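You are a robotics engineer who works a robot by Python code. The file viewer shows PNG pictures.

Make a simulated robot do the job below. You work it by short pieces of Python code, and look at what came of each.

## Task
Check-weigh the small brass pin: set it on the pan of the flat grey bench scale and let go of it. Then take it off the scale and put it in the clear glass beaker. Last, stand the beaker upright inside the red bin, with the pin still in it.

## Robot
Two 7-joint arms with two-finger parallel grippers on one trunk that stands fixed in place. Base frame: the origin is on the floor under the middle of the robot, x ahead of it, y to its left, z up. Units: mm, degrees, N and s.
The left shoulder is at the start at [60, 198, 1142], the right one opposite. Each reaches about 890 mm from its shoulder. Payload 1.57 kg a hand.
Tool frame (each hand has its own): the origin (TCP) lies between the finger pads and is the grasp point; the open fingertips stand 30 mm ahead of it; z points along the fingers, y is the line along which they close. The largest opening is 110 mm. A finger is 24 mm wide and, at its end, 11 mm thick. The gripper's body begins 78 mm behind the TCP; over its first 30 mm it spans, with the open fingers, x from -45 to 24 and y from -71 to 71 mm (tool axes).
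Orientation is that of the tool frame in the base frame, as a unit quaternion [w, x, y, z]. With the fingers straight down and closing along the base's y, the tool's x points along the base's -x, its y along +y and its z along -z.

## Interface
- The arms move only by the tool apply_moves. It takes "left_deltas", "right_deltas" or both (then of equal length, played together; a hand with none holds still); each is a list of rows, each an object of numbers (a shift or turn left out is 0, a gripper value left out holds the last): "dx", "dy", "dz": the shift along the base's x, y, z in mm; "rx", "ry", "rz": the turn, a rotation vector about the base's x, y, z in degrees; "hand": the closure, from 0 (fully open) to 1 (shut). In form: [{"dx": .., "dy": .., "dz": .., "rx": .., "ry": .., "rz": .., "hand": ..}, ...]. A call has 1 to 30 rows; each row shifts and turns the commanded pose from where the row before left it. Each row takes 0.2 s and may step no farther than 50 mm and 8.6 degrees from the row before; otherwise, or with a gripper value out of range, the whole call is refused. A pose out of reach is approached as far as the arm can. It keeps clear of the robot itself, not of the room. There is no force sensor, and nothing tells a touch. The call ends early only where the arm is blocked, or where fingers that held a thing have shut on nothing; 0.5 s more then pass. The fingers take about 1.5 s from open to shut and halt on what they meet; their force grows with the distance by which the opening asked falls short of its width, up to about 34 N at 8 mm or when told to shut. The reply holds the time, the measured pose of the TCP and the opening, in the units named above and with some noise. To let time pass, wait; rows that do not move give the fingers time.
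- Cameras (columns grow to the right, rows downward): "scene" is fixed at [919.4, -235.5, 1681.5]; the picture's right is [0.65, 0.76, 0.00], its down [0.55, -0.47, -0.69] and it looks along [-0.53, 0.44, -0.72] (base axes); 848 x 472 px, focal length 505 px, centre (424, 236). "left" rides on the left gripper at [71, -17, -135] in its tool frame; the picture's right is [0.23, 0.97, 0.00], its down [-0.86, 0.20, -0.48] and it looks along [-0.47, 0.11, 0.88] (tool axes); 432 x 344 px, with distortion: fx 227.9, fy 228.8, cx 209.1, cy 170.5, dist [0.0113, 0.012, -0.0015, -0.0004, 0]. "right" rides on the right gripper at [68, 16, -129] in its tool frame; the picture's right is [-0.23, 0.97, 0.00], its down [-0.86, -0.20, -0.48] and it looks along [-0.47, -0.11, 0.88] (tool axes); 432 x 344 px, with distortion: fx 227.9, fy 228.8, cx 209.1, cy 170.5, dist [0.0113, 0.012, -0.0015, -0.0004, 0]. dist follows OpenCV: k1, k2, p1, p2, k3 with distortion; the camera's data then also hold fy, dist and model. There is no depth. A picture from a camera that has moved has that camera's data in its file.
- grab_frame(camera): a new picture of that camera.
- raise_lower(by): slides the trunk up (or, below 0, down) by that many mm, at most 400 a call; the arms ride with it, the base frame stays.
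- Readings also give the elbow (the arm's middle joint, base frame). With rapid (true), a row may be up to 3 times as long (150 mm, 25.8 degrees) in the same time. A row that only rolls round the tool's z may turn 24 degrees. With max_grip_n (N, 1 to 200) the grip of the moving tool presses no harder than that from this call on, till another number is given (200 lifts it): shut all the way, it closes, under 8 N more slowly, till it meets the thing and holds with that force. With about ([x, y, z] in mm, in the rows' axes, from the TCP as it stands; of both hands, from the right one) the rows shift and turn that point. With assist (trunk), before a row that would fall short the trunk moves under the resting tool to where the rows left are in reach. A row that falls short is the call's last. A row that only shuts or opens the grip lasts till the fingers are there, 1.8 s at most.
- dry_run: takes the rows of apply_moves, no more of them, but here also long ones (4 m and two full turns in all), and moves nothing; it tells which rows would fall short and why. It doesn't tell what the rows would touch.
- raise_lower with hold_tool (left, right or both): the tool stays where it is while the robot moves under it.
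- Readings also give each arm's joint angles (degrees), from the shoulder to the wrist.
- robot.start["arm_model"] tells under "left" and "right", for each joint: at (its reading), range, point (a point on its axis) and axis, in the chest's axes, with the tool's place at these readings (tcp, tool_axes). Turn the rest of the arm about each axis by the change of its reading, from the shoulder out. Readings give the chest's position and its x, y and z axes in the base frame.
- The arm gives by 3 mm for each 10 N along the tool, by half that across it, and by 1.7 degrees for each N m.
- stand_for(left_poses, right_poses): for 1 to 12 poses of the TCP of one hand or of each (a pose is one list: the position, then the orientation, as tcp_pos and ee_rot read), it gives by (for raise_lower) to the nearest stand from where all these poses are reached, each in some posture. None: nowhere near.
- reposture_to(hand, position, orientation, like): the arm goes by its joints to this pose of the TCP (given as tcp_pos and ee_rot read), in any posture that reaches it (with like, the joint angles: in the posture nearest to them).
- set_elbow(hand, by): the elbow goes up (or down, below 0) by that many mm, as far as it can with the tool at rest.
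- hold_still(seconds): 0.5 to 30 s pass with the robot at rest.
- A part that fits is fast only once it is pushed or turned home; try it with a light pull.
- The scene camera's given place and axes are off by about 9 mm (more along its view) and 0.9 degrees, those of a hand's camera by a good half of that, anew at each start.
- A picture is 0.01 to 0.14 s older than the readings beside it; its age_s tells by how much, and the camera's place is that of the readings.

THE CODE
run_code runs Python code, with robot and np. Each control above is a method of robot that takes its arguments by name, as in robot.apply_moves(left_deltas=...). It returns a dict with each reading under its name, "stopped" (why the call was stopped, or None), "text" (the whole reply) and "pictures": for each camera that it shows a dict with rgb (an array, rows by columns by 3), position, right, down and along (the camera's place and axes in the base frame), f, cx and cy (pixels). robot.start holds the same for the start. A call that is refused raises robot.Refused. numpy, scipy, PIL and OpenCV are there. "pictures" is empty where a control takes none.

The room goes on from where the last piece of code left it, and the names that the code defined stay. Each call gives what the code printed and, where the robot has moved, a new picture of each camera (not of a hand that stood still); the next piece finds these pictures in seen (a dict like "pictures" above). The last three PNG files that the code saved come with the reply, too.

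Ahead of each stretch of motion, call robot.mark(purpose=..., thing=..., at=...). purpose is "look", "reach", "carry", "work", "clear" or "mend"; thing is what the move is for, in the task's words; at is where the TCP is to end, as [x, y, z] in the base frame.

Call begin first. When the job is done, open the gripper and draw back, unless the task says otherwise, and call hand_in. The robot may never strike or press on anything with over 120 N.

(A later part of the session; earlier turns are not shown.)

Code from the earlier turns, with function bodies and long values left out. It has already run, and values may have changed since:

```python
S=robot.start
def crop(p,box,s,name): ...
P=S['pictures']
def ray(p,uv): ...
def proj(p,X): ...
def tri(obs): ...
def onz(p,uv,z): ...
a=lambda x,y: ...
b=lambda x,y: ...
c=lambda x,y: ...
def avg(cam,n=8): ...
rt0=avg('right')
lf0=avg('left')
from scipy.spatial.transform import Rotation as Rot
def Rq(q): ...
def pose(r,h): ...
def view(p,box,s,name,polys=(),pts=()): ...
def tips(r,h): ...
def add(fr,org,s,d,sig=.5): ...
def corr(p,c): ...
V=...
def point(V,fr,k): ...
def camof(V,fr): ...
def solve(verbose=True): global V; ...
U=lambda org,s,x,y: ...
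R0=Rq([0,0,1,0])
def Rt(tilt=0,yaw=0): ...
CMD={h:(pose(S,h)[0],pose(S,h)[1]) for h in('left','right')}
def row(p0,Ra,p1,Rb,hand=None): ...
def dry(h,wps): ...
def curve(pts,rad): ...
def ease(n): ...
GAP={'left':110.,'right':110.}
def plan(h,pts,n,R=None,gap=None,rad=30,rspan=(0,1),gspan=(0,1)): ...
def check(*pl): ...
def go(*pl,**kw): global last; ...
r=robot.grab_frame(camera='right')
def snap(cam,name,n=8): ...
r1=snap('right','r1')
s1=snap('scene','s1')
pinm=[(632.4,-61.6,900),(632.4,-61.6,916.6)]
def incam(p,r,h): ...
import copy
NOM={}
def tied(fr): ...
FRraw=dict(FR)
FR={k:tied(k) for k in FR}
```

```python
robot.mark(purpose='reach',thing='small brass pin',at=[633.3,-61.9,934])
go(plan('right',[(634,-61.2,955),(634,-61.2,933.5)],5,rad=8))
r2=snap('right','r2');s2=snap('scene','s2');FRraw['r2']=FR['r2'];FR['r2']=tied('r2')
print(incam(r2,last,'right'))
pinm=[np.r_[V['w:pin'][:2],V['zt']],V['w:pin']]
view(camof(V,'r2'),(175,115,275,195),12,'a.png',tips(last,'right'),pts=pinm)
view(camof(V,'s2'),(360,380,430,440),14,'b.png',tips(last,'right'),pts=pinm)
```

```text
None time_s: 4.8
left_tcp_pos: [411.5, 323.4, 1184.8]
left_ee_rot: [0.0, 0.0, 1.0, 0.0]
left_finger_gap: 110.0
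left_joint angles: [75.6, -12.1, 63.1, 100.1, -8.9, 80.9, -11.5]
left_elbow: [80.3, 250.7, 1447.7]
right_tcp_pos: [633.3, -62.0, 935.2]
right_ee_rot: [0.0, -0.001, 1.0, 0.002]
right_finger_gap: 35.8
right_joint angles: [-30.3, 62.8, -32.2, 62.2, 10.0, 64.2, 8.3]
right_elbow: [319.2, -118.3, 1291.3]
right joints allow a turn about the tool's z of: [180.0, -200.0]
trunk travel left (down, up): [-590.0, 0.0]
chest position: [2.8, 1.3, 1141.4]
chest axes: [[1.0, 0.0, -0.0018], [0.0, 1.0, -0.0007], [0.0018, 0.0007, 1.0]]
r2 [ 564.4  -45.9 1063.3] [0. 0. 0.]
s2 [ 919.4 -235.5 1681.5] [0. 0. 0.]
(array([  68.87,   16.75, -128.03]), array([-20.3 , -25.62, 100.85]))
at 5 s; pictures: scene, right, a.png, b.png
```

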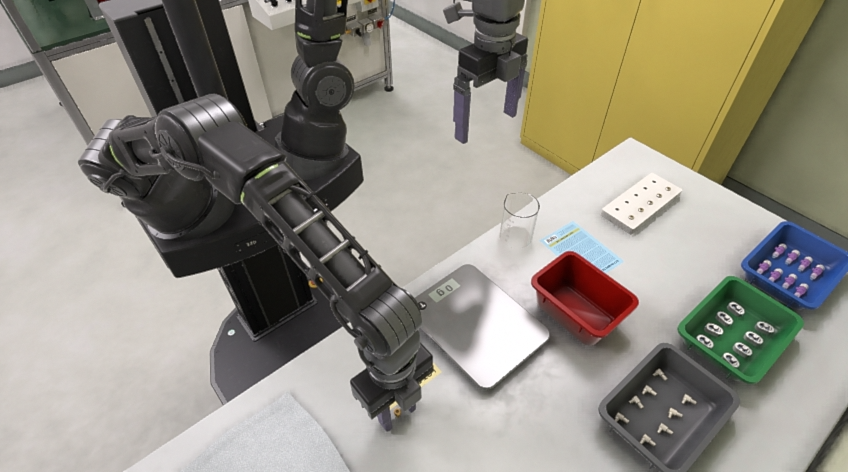

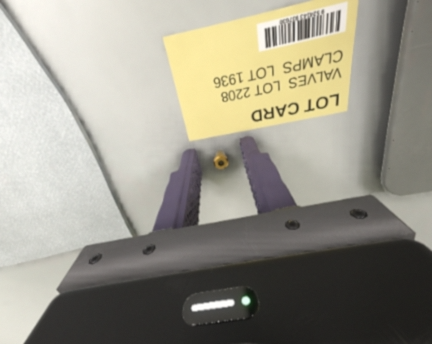

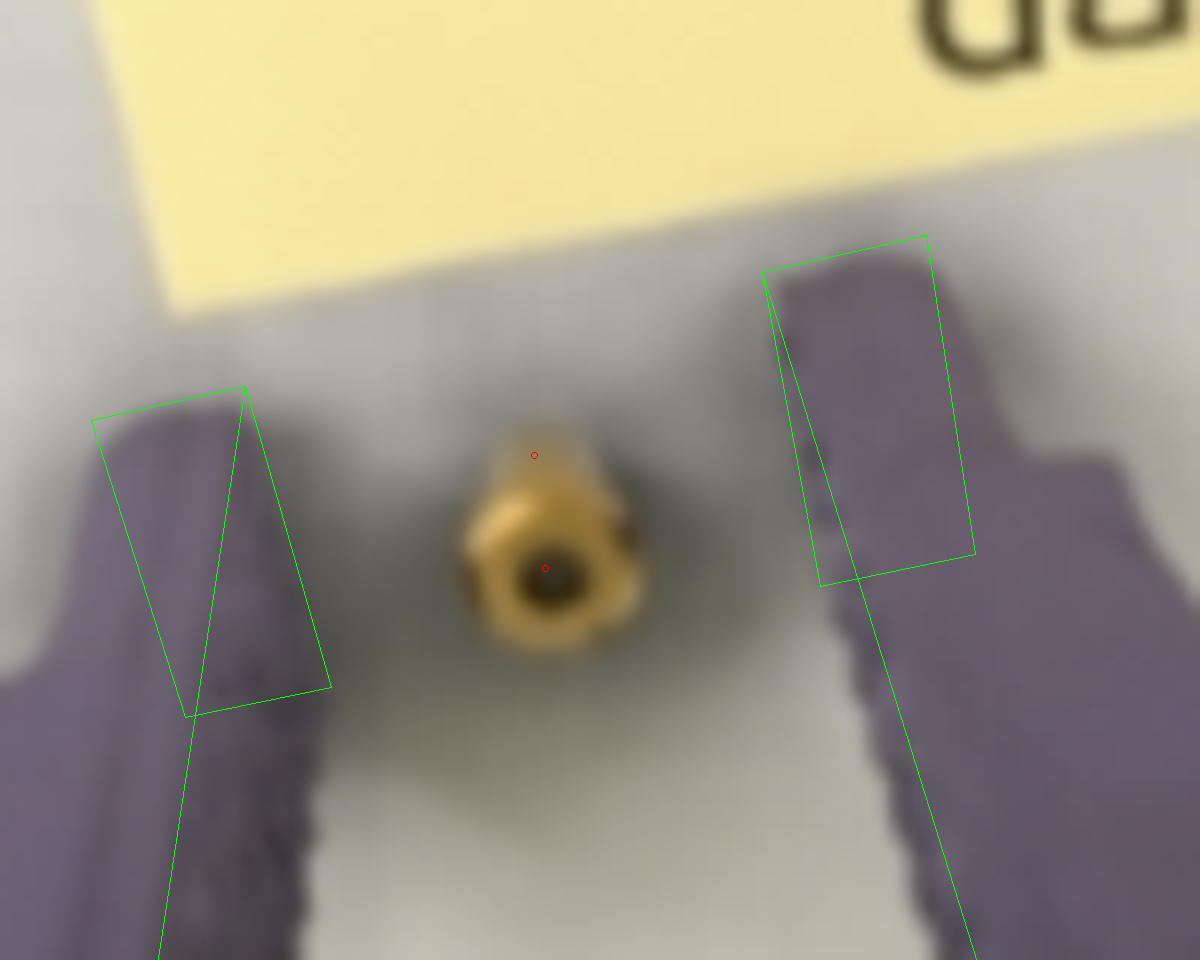

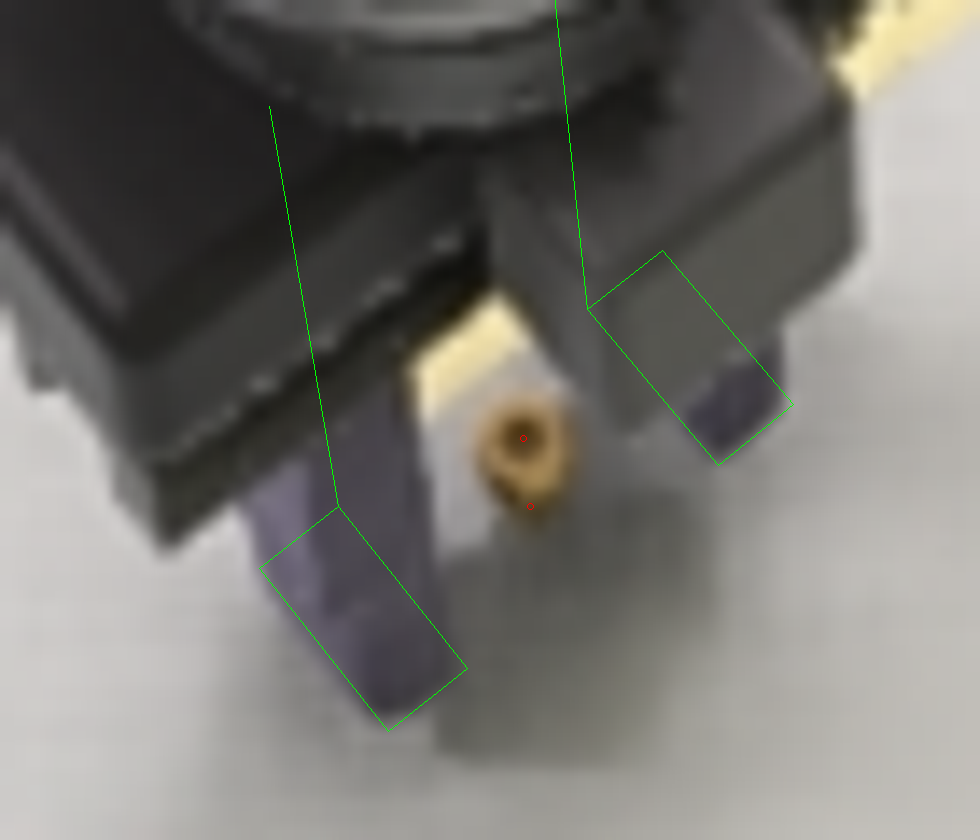

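```python
add('r2',(175,115),12,{'w:pin':(552,581),'t:cfr':(170,323)},.3)
robot.mark(purpose='reach',thing='small brass pin',at=[633.3,-62,935])
last=robot.apply_moves(right_deltas=[{'hand':1}],max_grip_n=7);print(last['stopped'],last['text'])
GAP['right']=0
r3=snap('right','r3');FR['r3']=tied('r3');s3=snap('scene','s3')
view(camof(V,'r3'),(175,115,275,195),12,'a.png',pts=pinm)
view(camof(V,'s3'),(360,380,430,440),14,'b.png',pts=pinm)
```

```text
None time_s: 7.2
left_tcp_pos: [411.5, 323.4, 1184.8]
left_ee_rot: [0.0, 0.0, 1.0, 0.0]
left_finger_gap: 110.0
left_joint angles: [75.6, -12.1, 63.2, 100.1, -8.9, 80.9, -11.5]
left_elbow: [80.3, 250.7, 1447.7]
right_tcp_pos: [633.4, -61.5, 935.7]
right_ee_rot: [0.0, 0.0, 1.0, 0.0]
right_finger_gap: 10.7
right_joint angles: [-30.5, 62.9, -32.2, 62.2, 9.8, 64.2, 8.5]
right_elbow: [319.2, -118.3, 1291.3]
right joints allow a turn about the tool's z of: [180.0, -200.0]
trunk travel left (down, up): [-590.0, 0.0]
chest position: [2.8, 1.3, 1141.4]
chest axes: [[1.0, 0.0, -0.0018], [0.0, 1.0, -0.0007], [0.0018, 0.0007, 1.0]]
r3 [ 565.   -45.4 1064.1] [0. 0. 0.]
s3 [ 919.4 -235.5 1681.5] [0. 0. 0.]
at 7 s; pictures: scene, right, a.png, b.png
```

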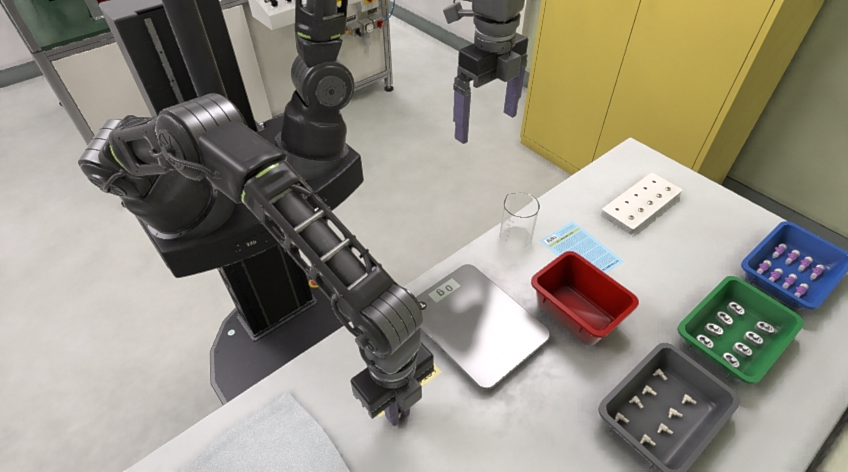

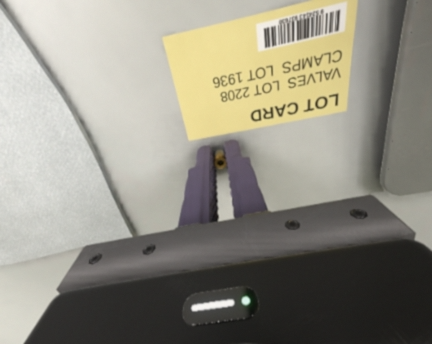

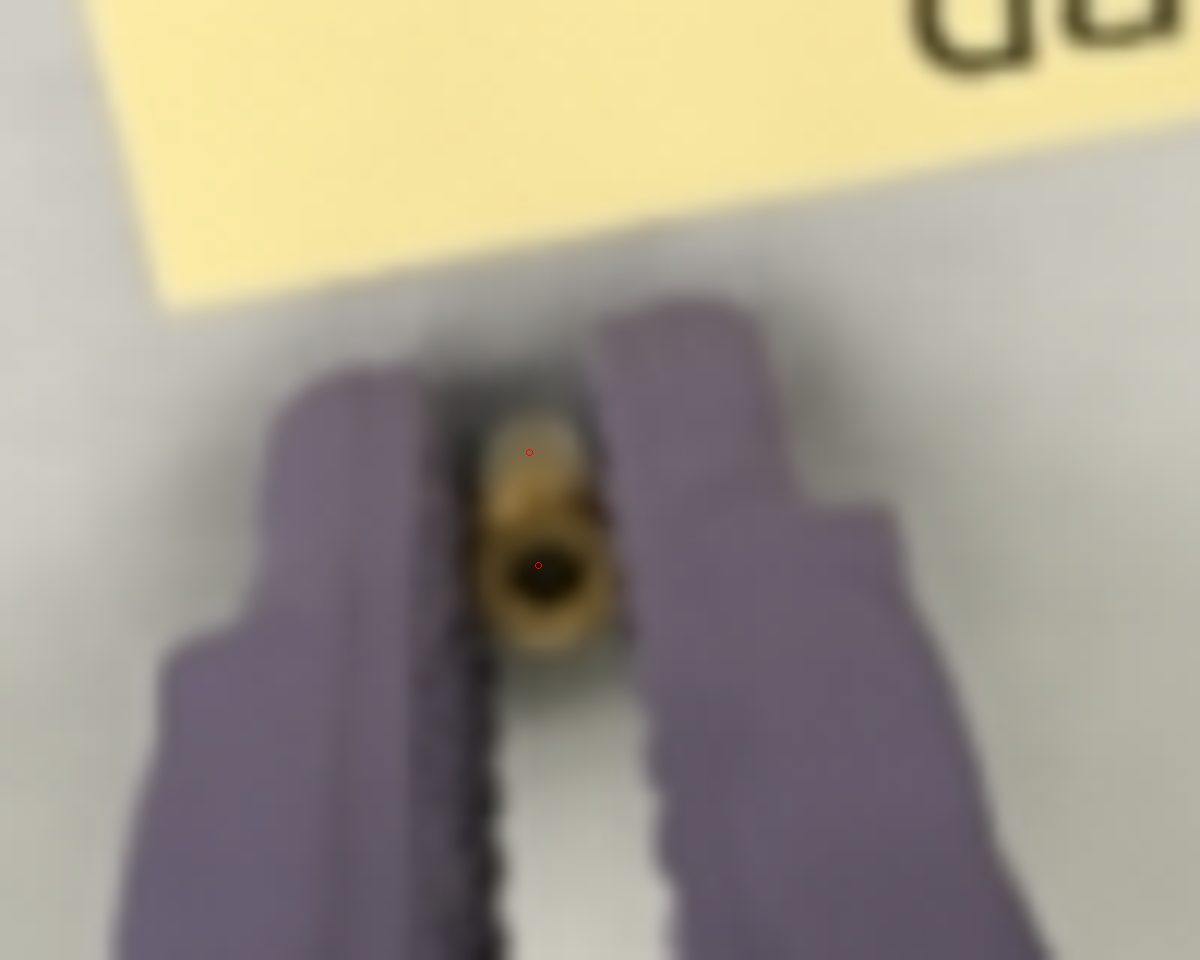

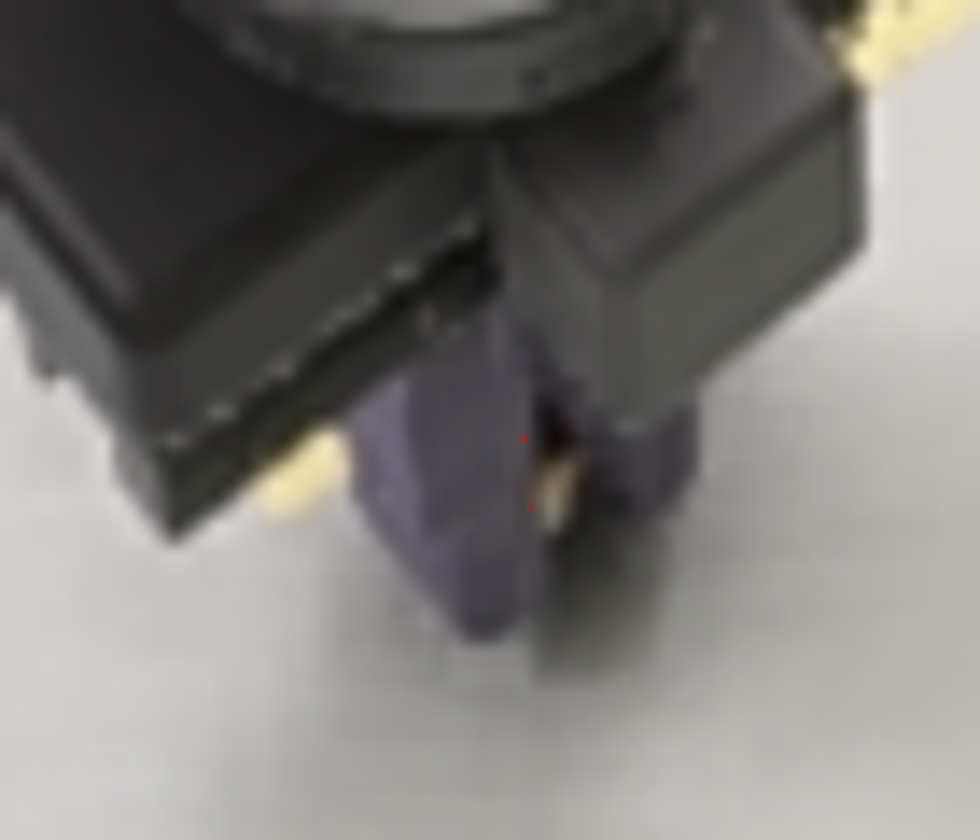

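```python
robot.mark(purpose='carry',thing='small brass pin',at=[595,145,953])
go(plan('right',[(634,-61.2,970),(596,145,970),(596,145,960)],12,rad=[22,10]))
r4=snap('right','r4');FR['r4']=tied('r4');s4=snap('scene','s4')
print(incam(r4,last,'right'))
view(camof(V,'r4'),(0,0,432,230),4,'a.png',pts=[point(V,'r4',k) for k in V if k[:2] in('t:','s:')])
view(camof(V,'r4'),(175,115,275,195),12,'b.png')
view(camof(V,'s4'),(400,260,560,400),7,'c.png',tips(last,'right'))
```

```text
None time_s: 10.1
left_tcp_pos: [411.5, 323.7, 1184.7]
left_ee_rot: [0.0, 0.0, 1.0, 0.0]
left_finger_gap: 110.0
left_joint angles: [75.6, -12.1, 63.2, 100.1, -9.0, 80.9, -11.4]
left_elbow: [80.3, 250.7, 1447.7]
right_tcp_pos: [593.8, 145.8, 961.8]
right_ee_rot: [0.0, 0.0, 1.0, 0.0]
right_finger_gap: 10.7
right_joint angles: [-41.2, 79.1, -27.6, 34.8, 10.5, 79.3, 29.8]
right_elbow: [302.5, -31.7, 1230.0]
right joints allow a turn about the tool's z of: [150.0, -210.0]
trunk travel left (down, up): [-590.0, 0.0]
chest position: [2.7, 1.8, 1141.5]
chest axes: [[1.0, 0.0, -0.0018], [0.0, 1.0, -0.0012], [0.0018, 0.0012, 1.0]]
r4 [ 524.8  162.6 1089.5] [0. 0. 0.]
s4 [ 919.4 -235.5 1681.5] [0. 0. 0.]
(array([  69. ,   16.8, -127.7]), array([-20.39, -25.66, 100.72]))
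at 10 s; pictures: scene, right, a.png, b.png, c.png
```

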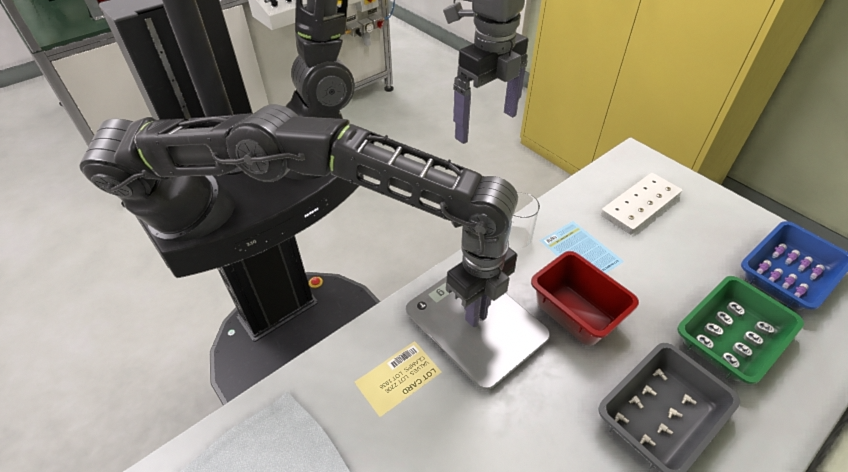

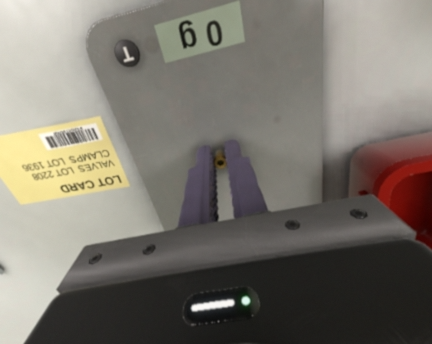

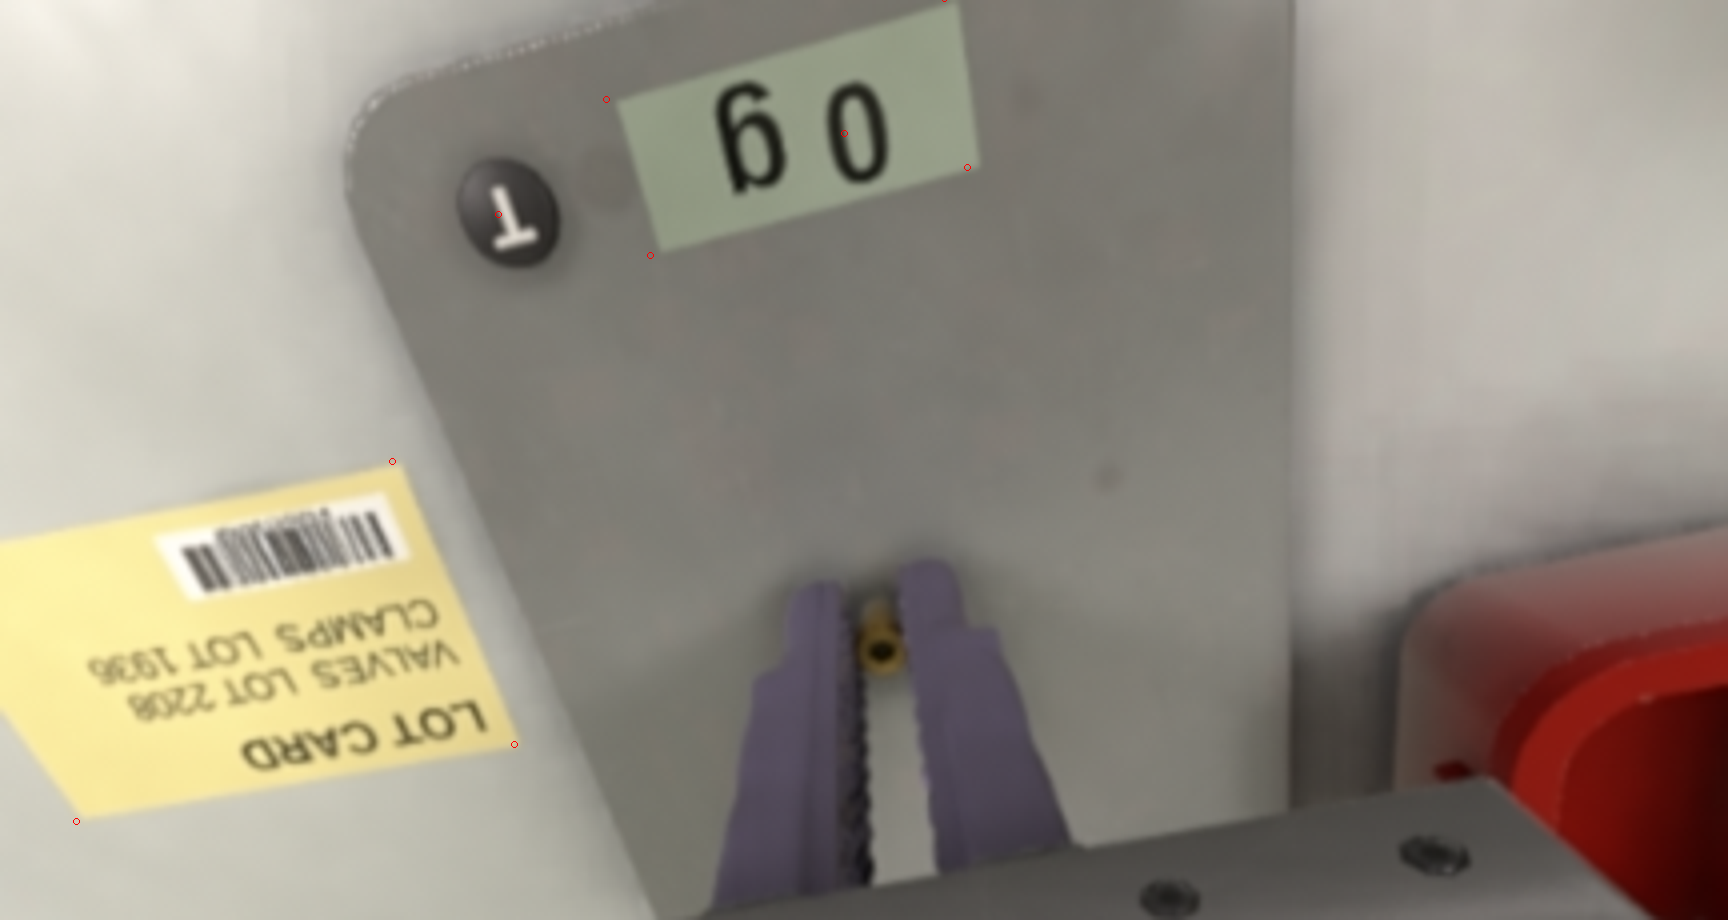

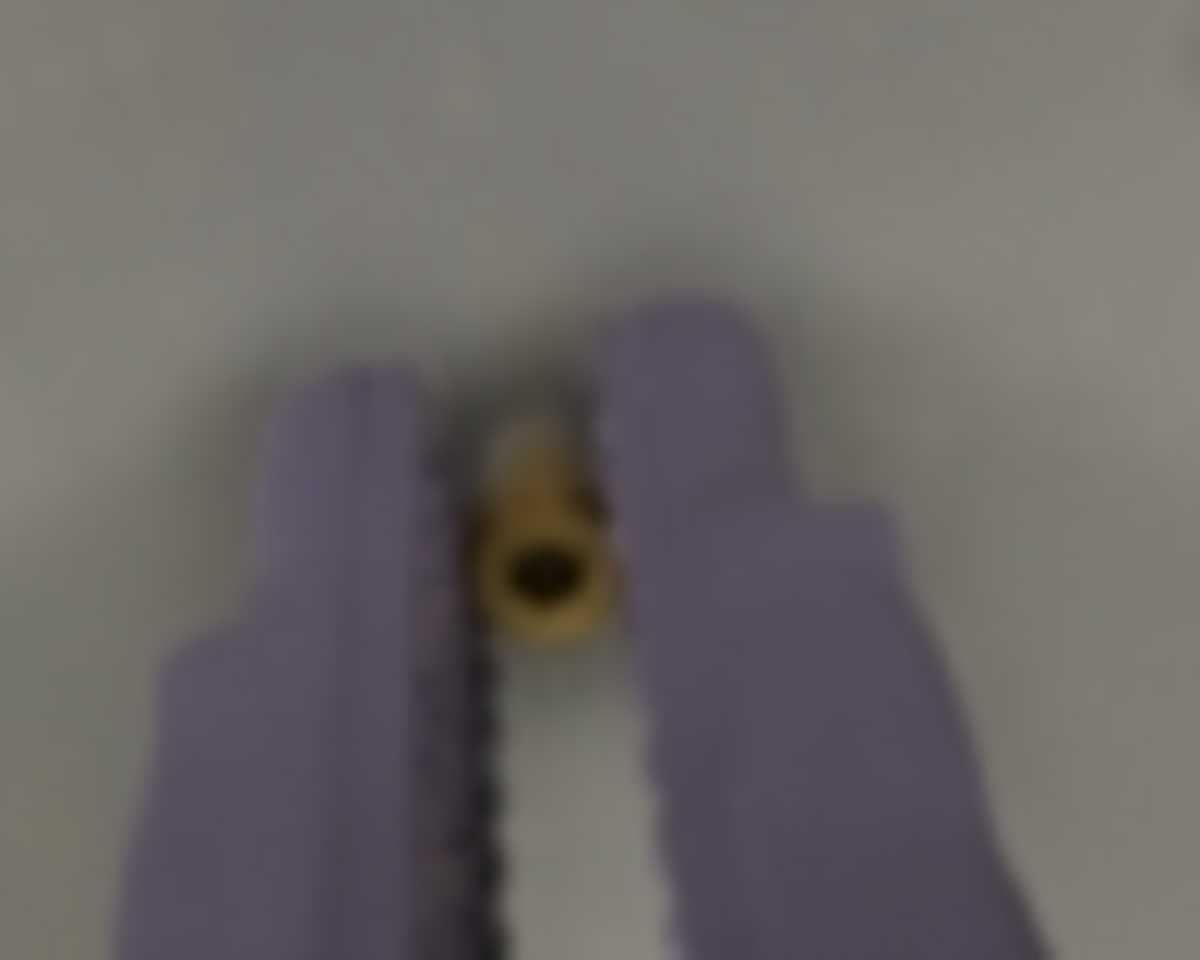

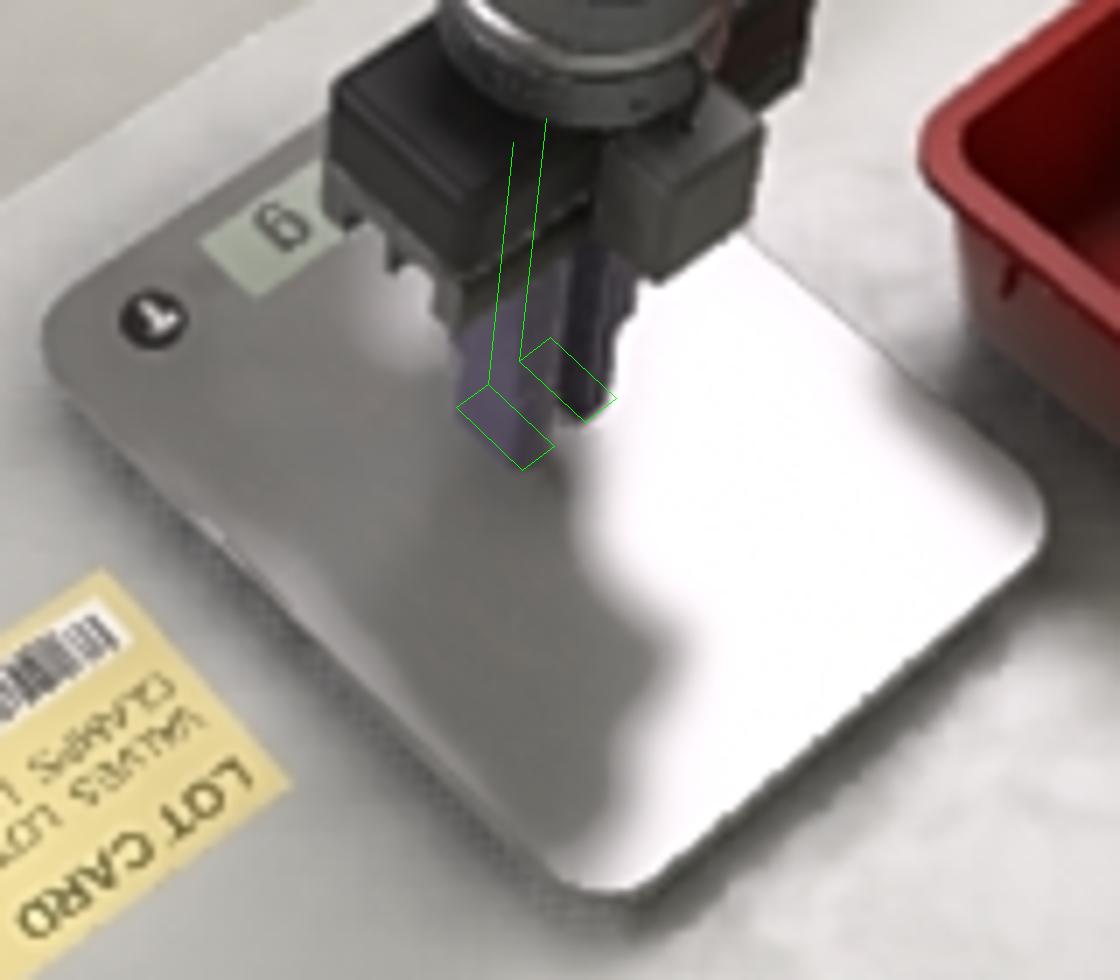

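```python
add('r4',(0,0),4,{'s:dnr':(617,101),'s:dfr':(662,253),'s:dnl':(958,2),'s:dfl':(981,166),'s:zero':(858,132),'s:T':(509,213),'t:cnl':(402,463),'t:cfl':(521,744),'t:cfr':(82,821)},.35)
solve()
```

```text
cost 28.67359670150431 87
scene [-2.48, -4.17, -2.31, -1.3, -0.49, -0.01] +- [2.52 3.11 1.2  0.21 0.17 0.09]
right [-8.27, 0.63, -16.17, 0.45, -0.31, 0.05] +- [0.35 0.48 0.78 0.13 0.09 0.1 ]
left [-0.96, 2.18, 1.11, -0.17, -0.19, 0.01] +- [0.58 0.57 0.83 0.13 0.12 0.11]
zt [898.8] +- [0.91]
zs [916.89] +- [0.96]
zb [915.51] +- [1.82]
screw [23.42, -86.71, 24.71, 44.98] +- [1.36 1.5  0.61 1.11]
led [24.83, 6.31, -110.24] +- [1.45 0.21 1.09]
fin [11.39, 10.5, 30.06] +- [0.24 0.48 0.4 ]
t:cnl [544.71, 45.29] +- [0.46 0.44]
t:cfl [621.19, 42.4] +- [0.5  0.45]
t:cnr [540.8, -82.42] +- [0.48 0.44]
t:cfr [617.23, -84.85] +- [0.47 0.42]
s:T [504.69, 94.89] +- [0.48 0.47]
s:dnl [493.0, 180.1] +- [0.53 0.55]
s:dfl [516.98, 180.22] +- [0.51 0.55]
s:dnr [492.95, 120.1] +- [0.5  0.46]
s:dfr [517.18, 120.03] +- [0.48 0.46]
s:zero [506.89, 159.85] +- [0.5 0.5]
t:bnr [526.55, 394.85] +- [1.04 1.02]
t:bfl [673.71, 482.78] +- [1.16 1.26]
b:h5 [583.02, 718.03] +- [1.3  2.19]
b:h4 [582.92, 683.24] +- [1.26 2.06]
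b:c [561.15, 743.21] +- [1.33 2.29]
w:spout [449.68, 362.84, 995.1] +- [0.84 0.89 1.57]
w:pin [633.57, -61.82, 917.83] +- [0.47 0.37 1.06]
at 10 s; pictures: none, as the robot has not moved
```

```python
robot.mark(purpose='carry',thing='small brass pin',at=[594,145.5,953.2])
go(plan('right',[(596,145,951.3)],4))
r5=snap('right','r5',4);FR['r5']=tied('r5')
view(camof(V,'r5'),(175,115,275,195),12,'b.png')
```

```text
None time_s: 11.1
left_tcp_pos: [411.5, 323.7, 1184.7]
left_ee_rot: [0.0, 0.0, 1.0, 0.0]
left_finger_gap: 110.0
left_joint angles: [75.6, -12.0, 63.2, 100.1, -9.0, 80.9, -11.4]
left_elbow: [80.3, 250.7, 1447.7]
right_tcp_pos: [594.9, 145.2, 954.0]
right_ee_rot: [0.0, 0.0, 1.0, 0.0]
right_finger_gap: 10.7
right_joint angles: [-40.9, 79.7, -27.5, 34.9, 10.5, 78.5, 29.6]
right_elbow: [303.6, -27.6, 1232.2]
right joints allow a turn about the tool's z of: [150.0, -210.0]
trunk travel left (down, up): [-590.0, 0.0]
chest position: [1.2, 1.6, 1141.4]
chest axes: [[1.0, 0.0, -0.0017], [0.0, 1.0, -0.0012], [0.0017, 0.0012, 1.0]]
r5 [ 525.3  160.4 1080.9] [0. 0. 0.]
at 11 s; pictures: scene, right, b.png
```

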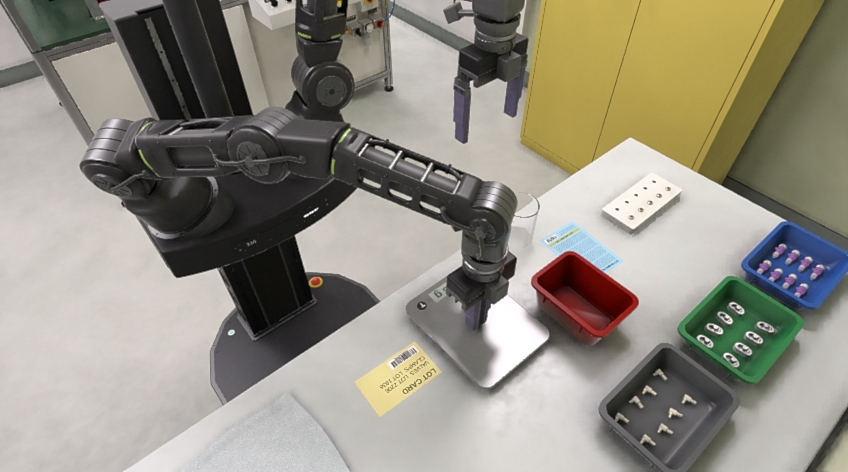

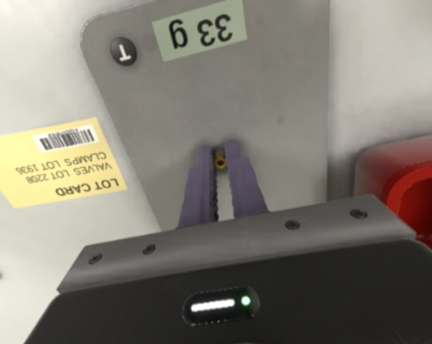

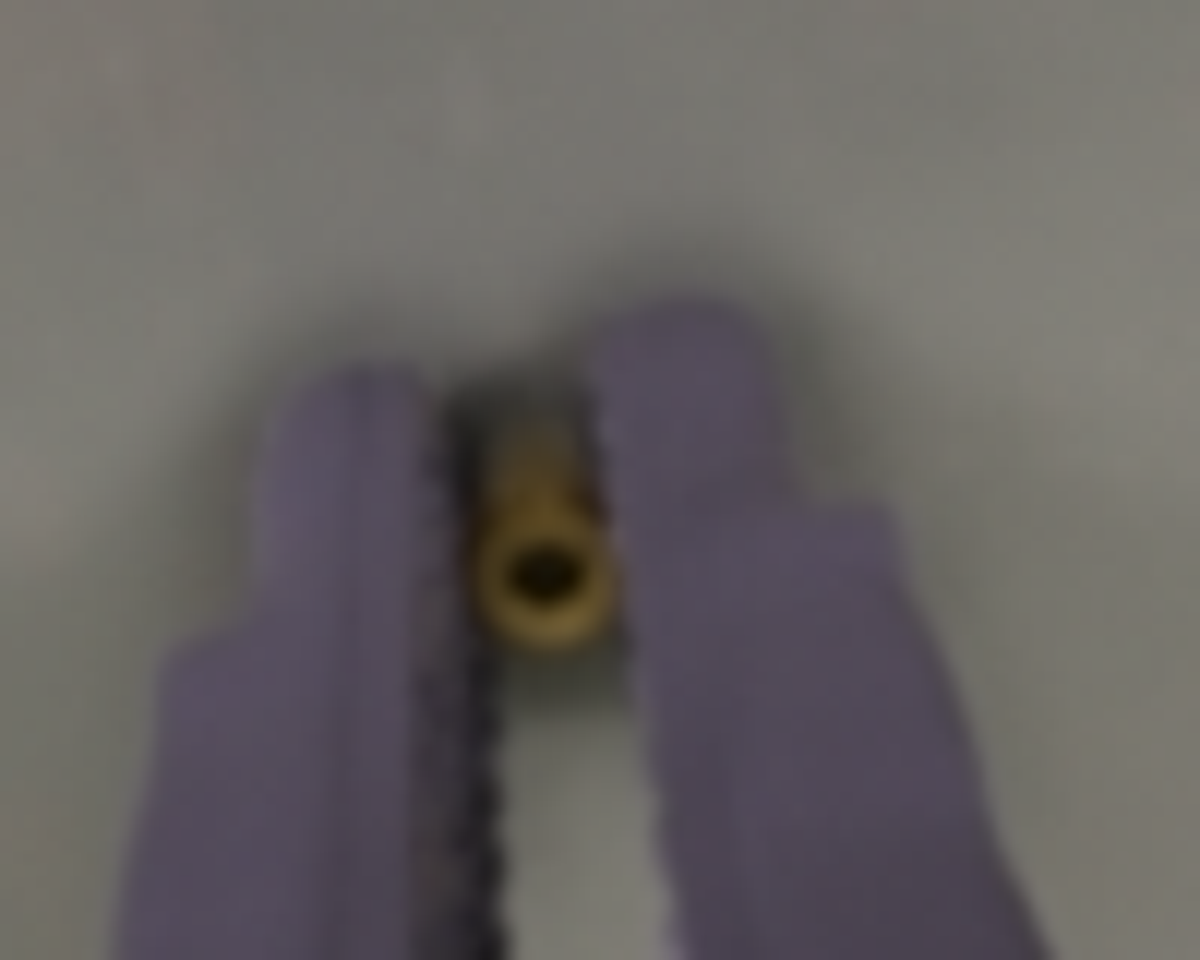

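```python
robot.mark(purpose='clear',thing='small brass pin',at=[595,145,954])
last=robot.apply_moves(right_deltas=[{'hand':1-40/110}]);print(last['stopped'],last['text']);GAP['right']=40
r6=snap('right','r6');FR['r6']=tied('r6');s6=snap('scene','s6')
view(camof(V,'r6'),(175,115,275,195),12,'b.png')
view(camof(V,'r6'),(0,0,432,230),4,'a.png',pts=[point(V,'r6',k) for k in V if k[:2] in('t:','s:')])
```

```text
None time_s: 12.1
left_tcp_pos: [411.4, 323.8, 1184.7]
left_ee_rot: [0.0, 0.0, 1.0, 0.0]
left_finger_gap: 110.0
left_joint angles: [75.6, -12.0, 63.2, 100.1, -9.0, 80.9, -11.4]
left_elbow: [80.3, 250.7, 1447.7]
right_tcp_pos: [595.0, 145.9, 952.3]
right_ee_rot: [-0.001, 0.0, 1.0, -0.001]
right_finger_gap: 39.6
right_joint angles: [-40.6, 80.2, -27.5, 34.0, 10.5, 78.9, 29.7]
right_elbow: [306.1, -27.4, 1226.3]
right joints allow a turn about the tool's z of: [150.0, -210.0]
trunk travel left (down, up): [-590.0, 0.0]
chest position: [1.2, 1.6, 1141.3]
chest axes: [[1.0, 0.0, -0.0017], [0.0, 1.0, -0.0012], [0.0017, 0.0012, 1.0]]
r6 [ 526.3  162.2 1079.4] [0. 0. 0.]
s6 [ 919.4 -235.5 1681.5] [0. 0. 0.]
at 12 s; pictures: scene, right, b.png, a.png
```

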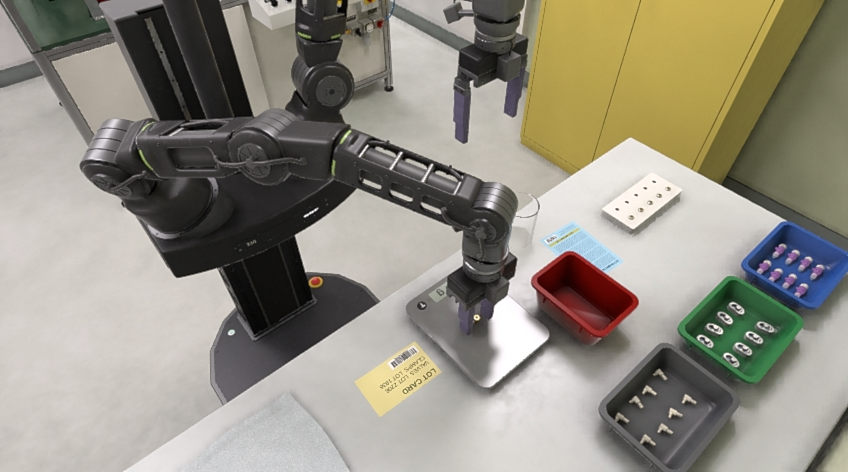

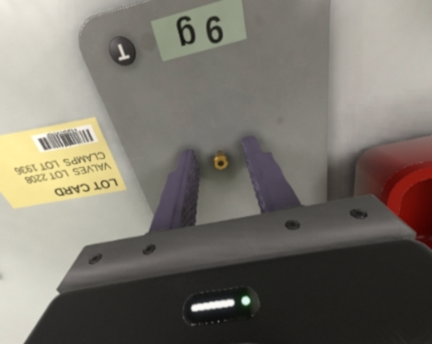

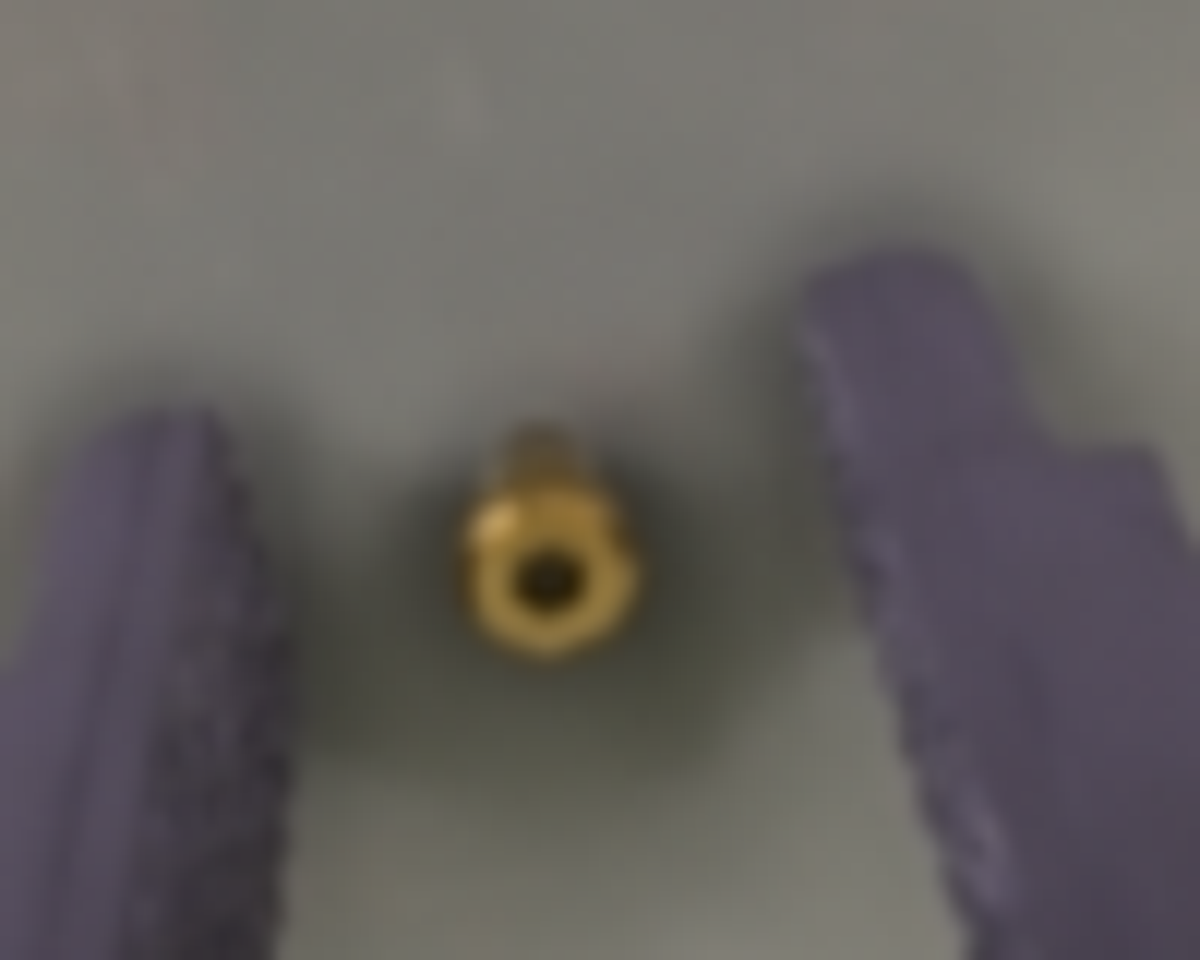

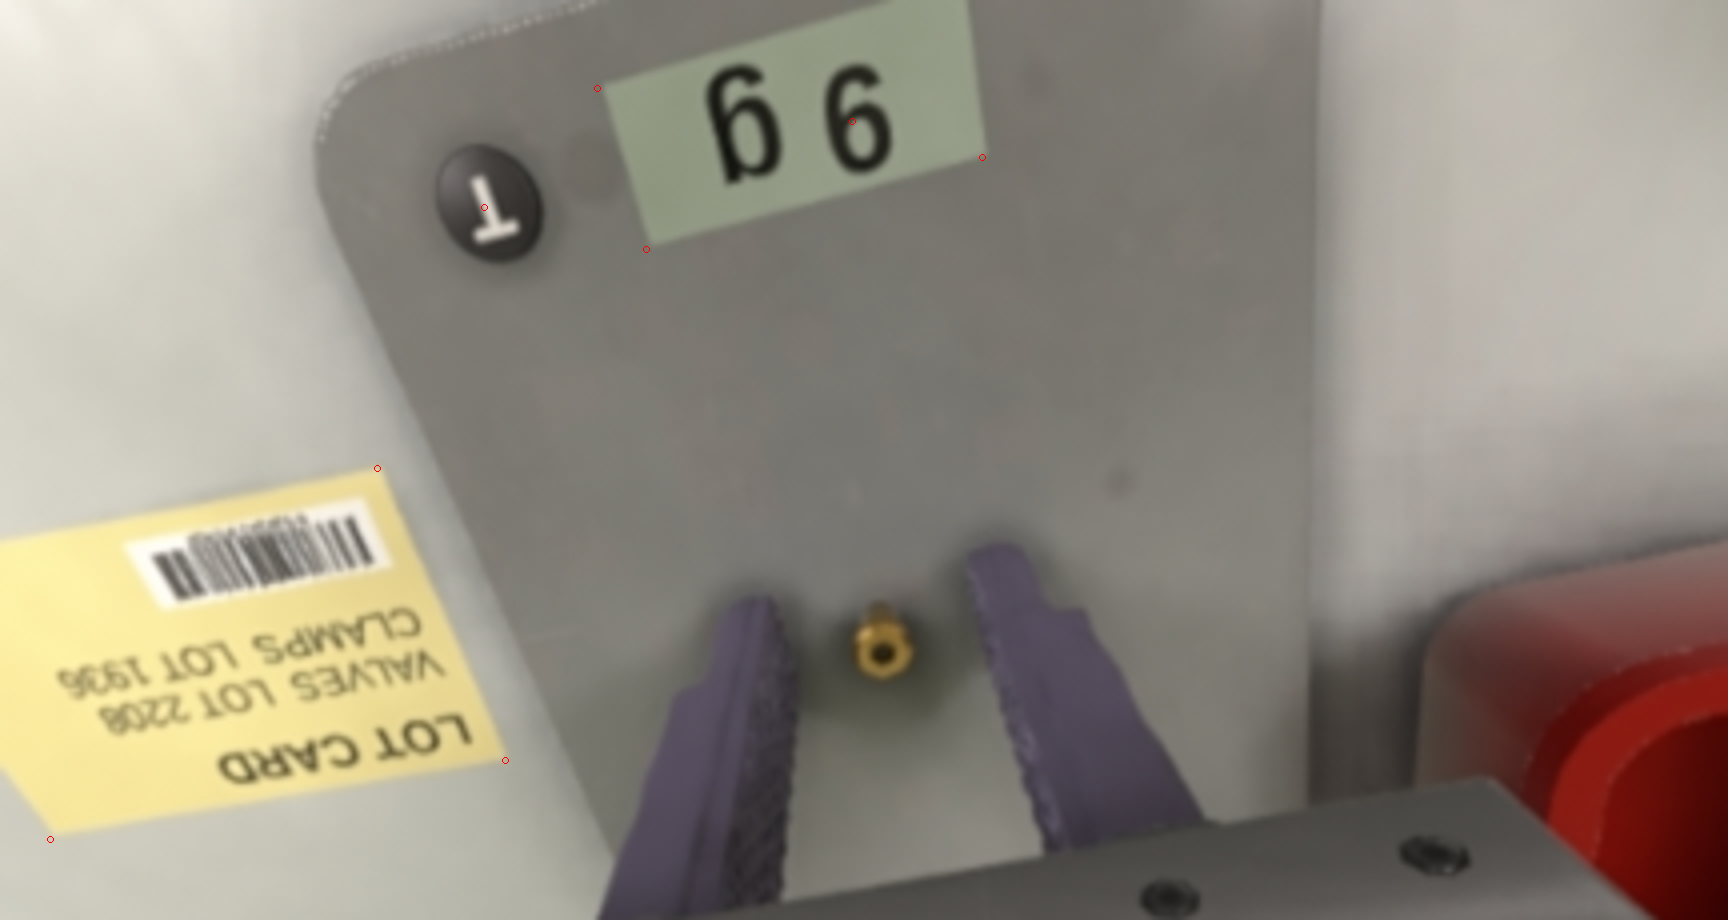

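```python
add('r6',(175,115),12,{'w:pin2':(549,581)},.3)
add('r6',(0,0),4,{'s:dnr':(602,85),'s:dfr':(650,246),'s:dfl':(988,154),'s:T':(490,203),'t:cnl':(381,467),'t:cfl':(507,759),'t:cfr':(53,838)},.35)
robot.mark(purpose='clear',thing='small brass pin',at=[480,-110,1050])
r=go(plan('right',[(570,143,985),(480,-110,1050)],11,rad=25))
if r is not None and r['stopped'] is None:
    robot.mark(purpose='reach',thing='small brass pin',at=[595,146,953])
    go(plan('left',[(590,151,1025),(595,146,985)],12,R=R0,gap=36,gspan=(0,.8)))
    l1=snap('left','l1');FR['l1']=tied('l1');s7=snap('scene','s7')
    print(incam(l1,last,'left'))
    view(camof(V,'l1'),(0,0,432,250),4,'a.png',pts=[point(V,'l1',k) for k in V if k[:2] in('t:','s:')]+[(595,146,936)])
    view(camof(V,'l1'),(160,105,260,185),12,'b.png',tips(last,'left'),pts=[(595,146,936)])
    view(camof(V,'s7'),(440,275,510,335),14,'c.png',tips(last,'left'),pts=[(595,146,936)])
```

```text
None time_s: 14.8
left_tcp_pos: [411.8, 323.4, 1184.9]
left_ee_rot: [0.0, 0.0, 1.0, 0.0]
left_finger_gap: 110.0
left_joint angles: [75.8, -11.7, 63.6, 100.0, -9.3, 80.9, -11.2]
left_elbow: [80.0, 254.6, 1446.0]
right_tcp_pos: [475.8, -111.5, 1050.9]
right_ee_rot: [0.002, 0.0, 1.0, 0.002]
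right_finger_gap: 39.6
right_joint angles: [-53.4, 25.9, -43.3, 104.9, -2.3, 59.8, 13.5]
right_elbow: [172.9, -184.4, 1428.9]
right joints allow a turn about the tool's z of: [200.0, -200.0]
trunk travel left (down, up): [-590.0, 0.0]
chest position: [0.7, 0.3, 1141.7]
chest axes: [[1.0, 0.0, -0.0013], [0.0, 1.0, -0.0005], [0.0013, 0.0005, 1.0]]
None time_s: 18.3
left_tcp_pos: [589.9, 147.1, 988.1]
left_ee_rot: [0.001, 0.0, 1.0, 0.001]
left_finger_gap: 35.6
left_joint angles: [9.5, 43.8, 27.5, 80.4, -41.4, 69.9, 30.3]
left_elbow: [294.1, 288.4, 1320.5]
right_tcp_pos: [476.0, -112.0, 1051.2]
right_ee_rot: [0.002, 0.001, 1.0, 0.001]
right_finger_gap: 39.6
right_joint angles: [-53.6, 25.7, -43.4, 105.0, -2.5, 60.0, 13.7]
right_elbow: [173.7, -184.6, 1431.0]
left joints allow a turn about the tool's z of: [210.0, -200.0]
trunk travel left (down, up): [-590.0, 0.0]
chest position: [2.4, 0.3, 1141.2]
chest axes: [[1.0, 0.0, -0.002], [0.0, 1.0, -0.0003], [0.002, 0.0003, 1.0]]
l1 [ 516.4  129.2 1123.2] [0. 0. 0.]
s7 [ 919.4 -235.5 1681.5] [0. 0. 0.]
(array([  73.23,  -17.63, -135.28]), array([-24.1 , -19.08,  75.09]))
at 18 s; pictures: scene, right, left, a.png, b.png, c.png
```

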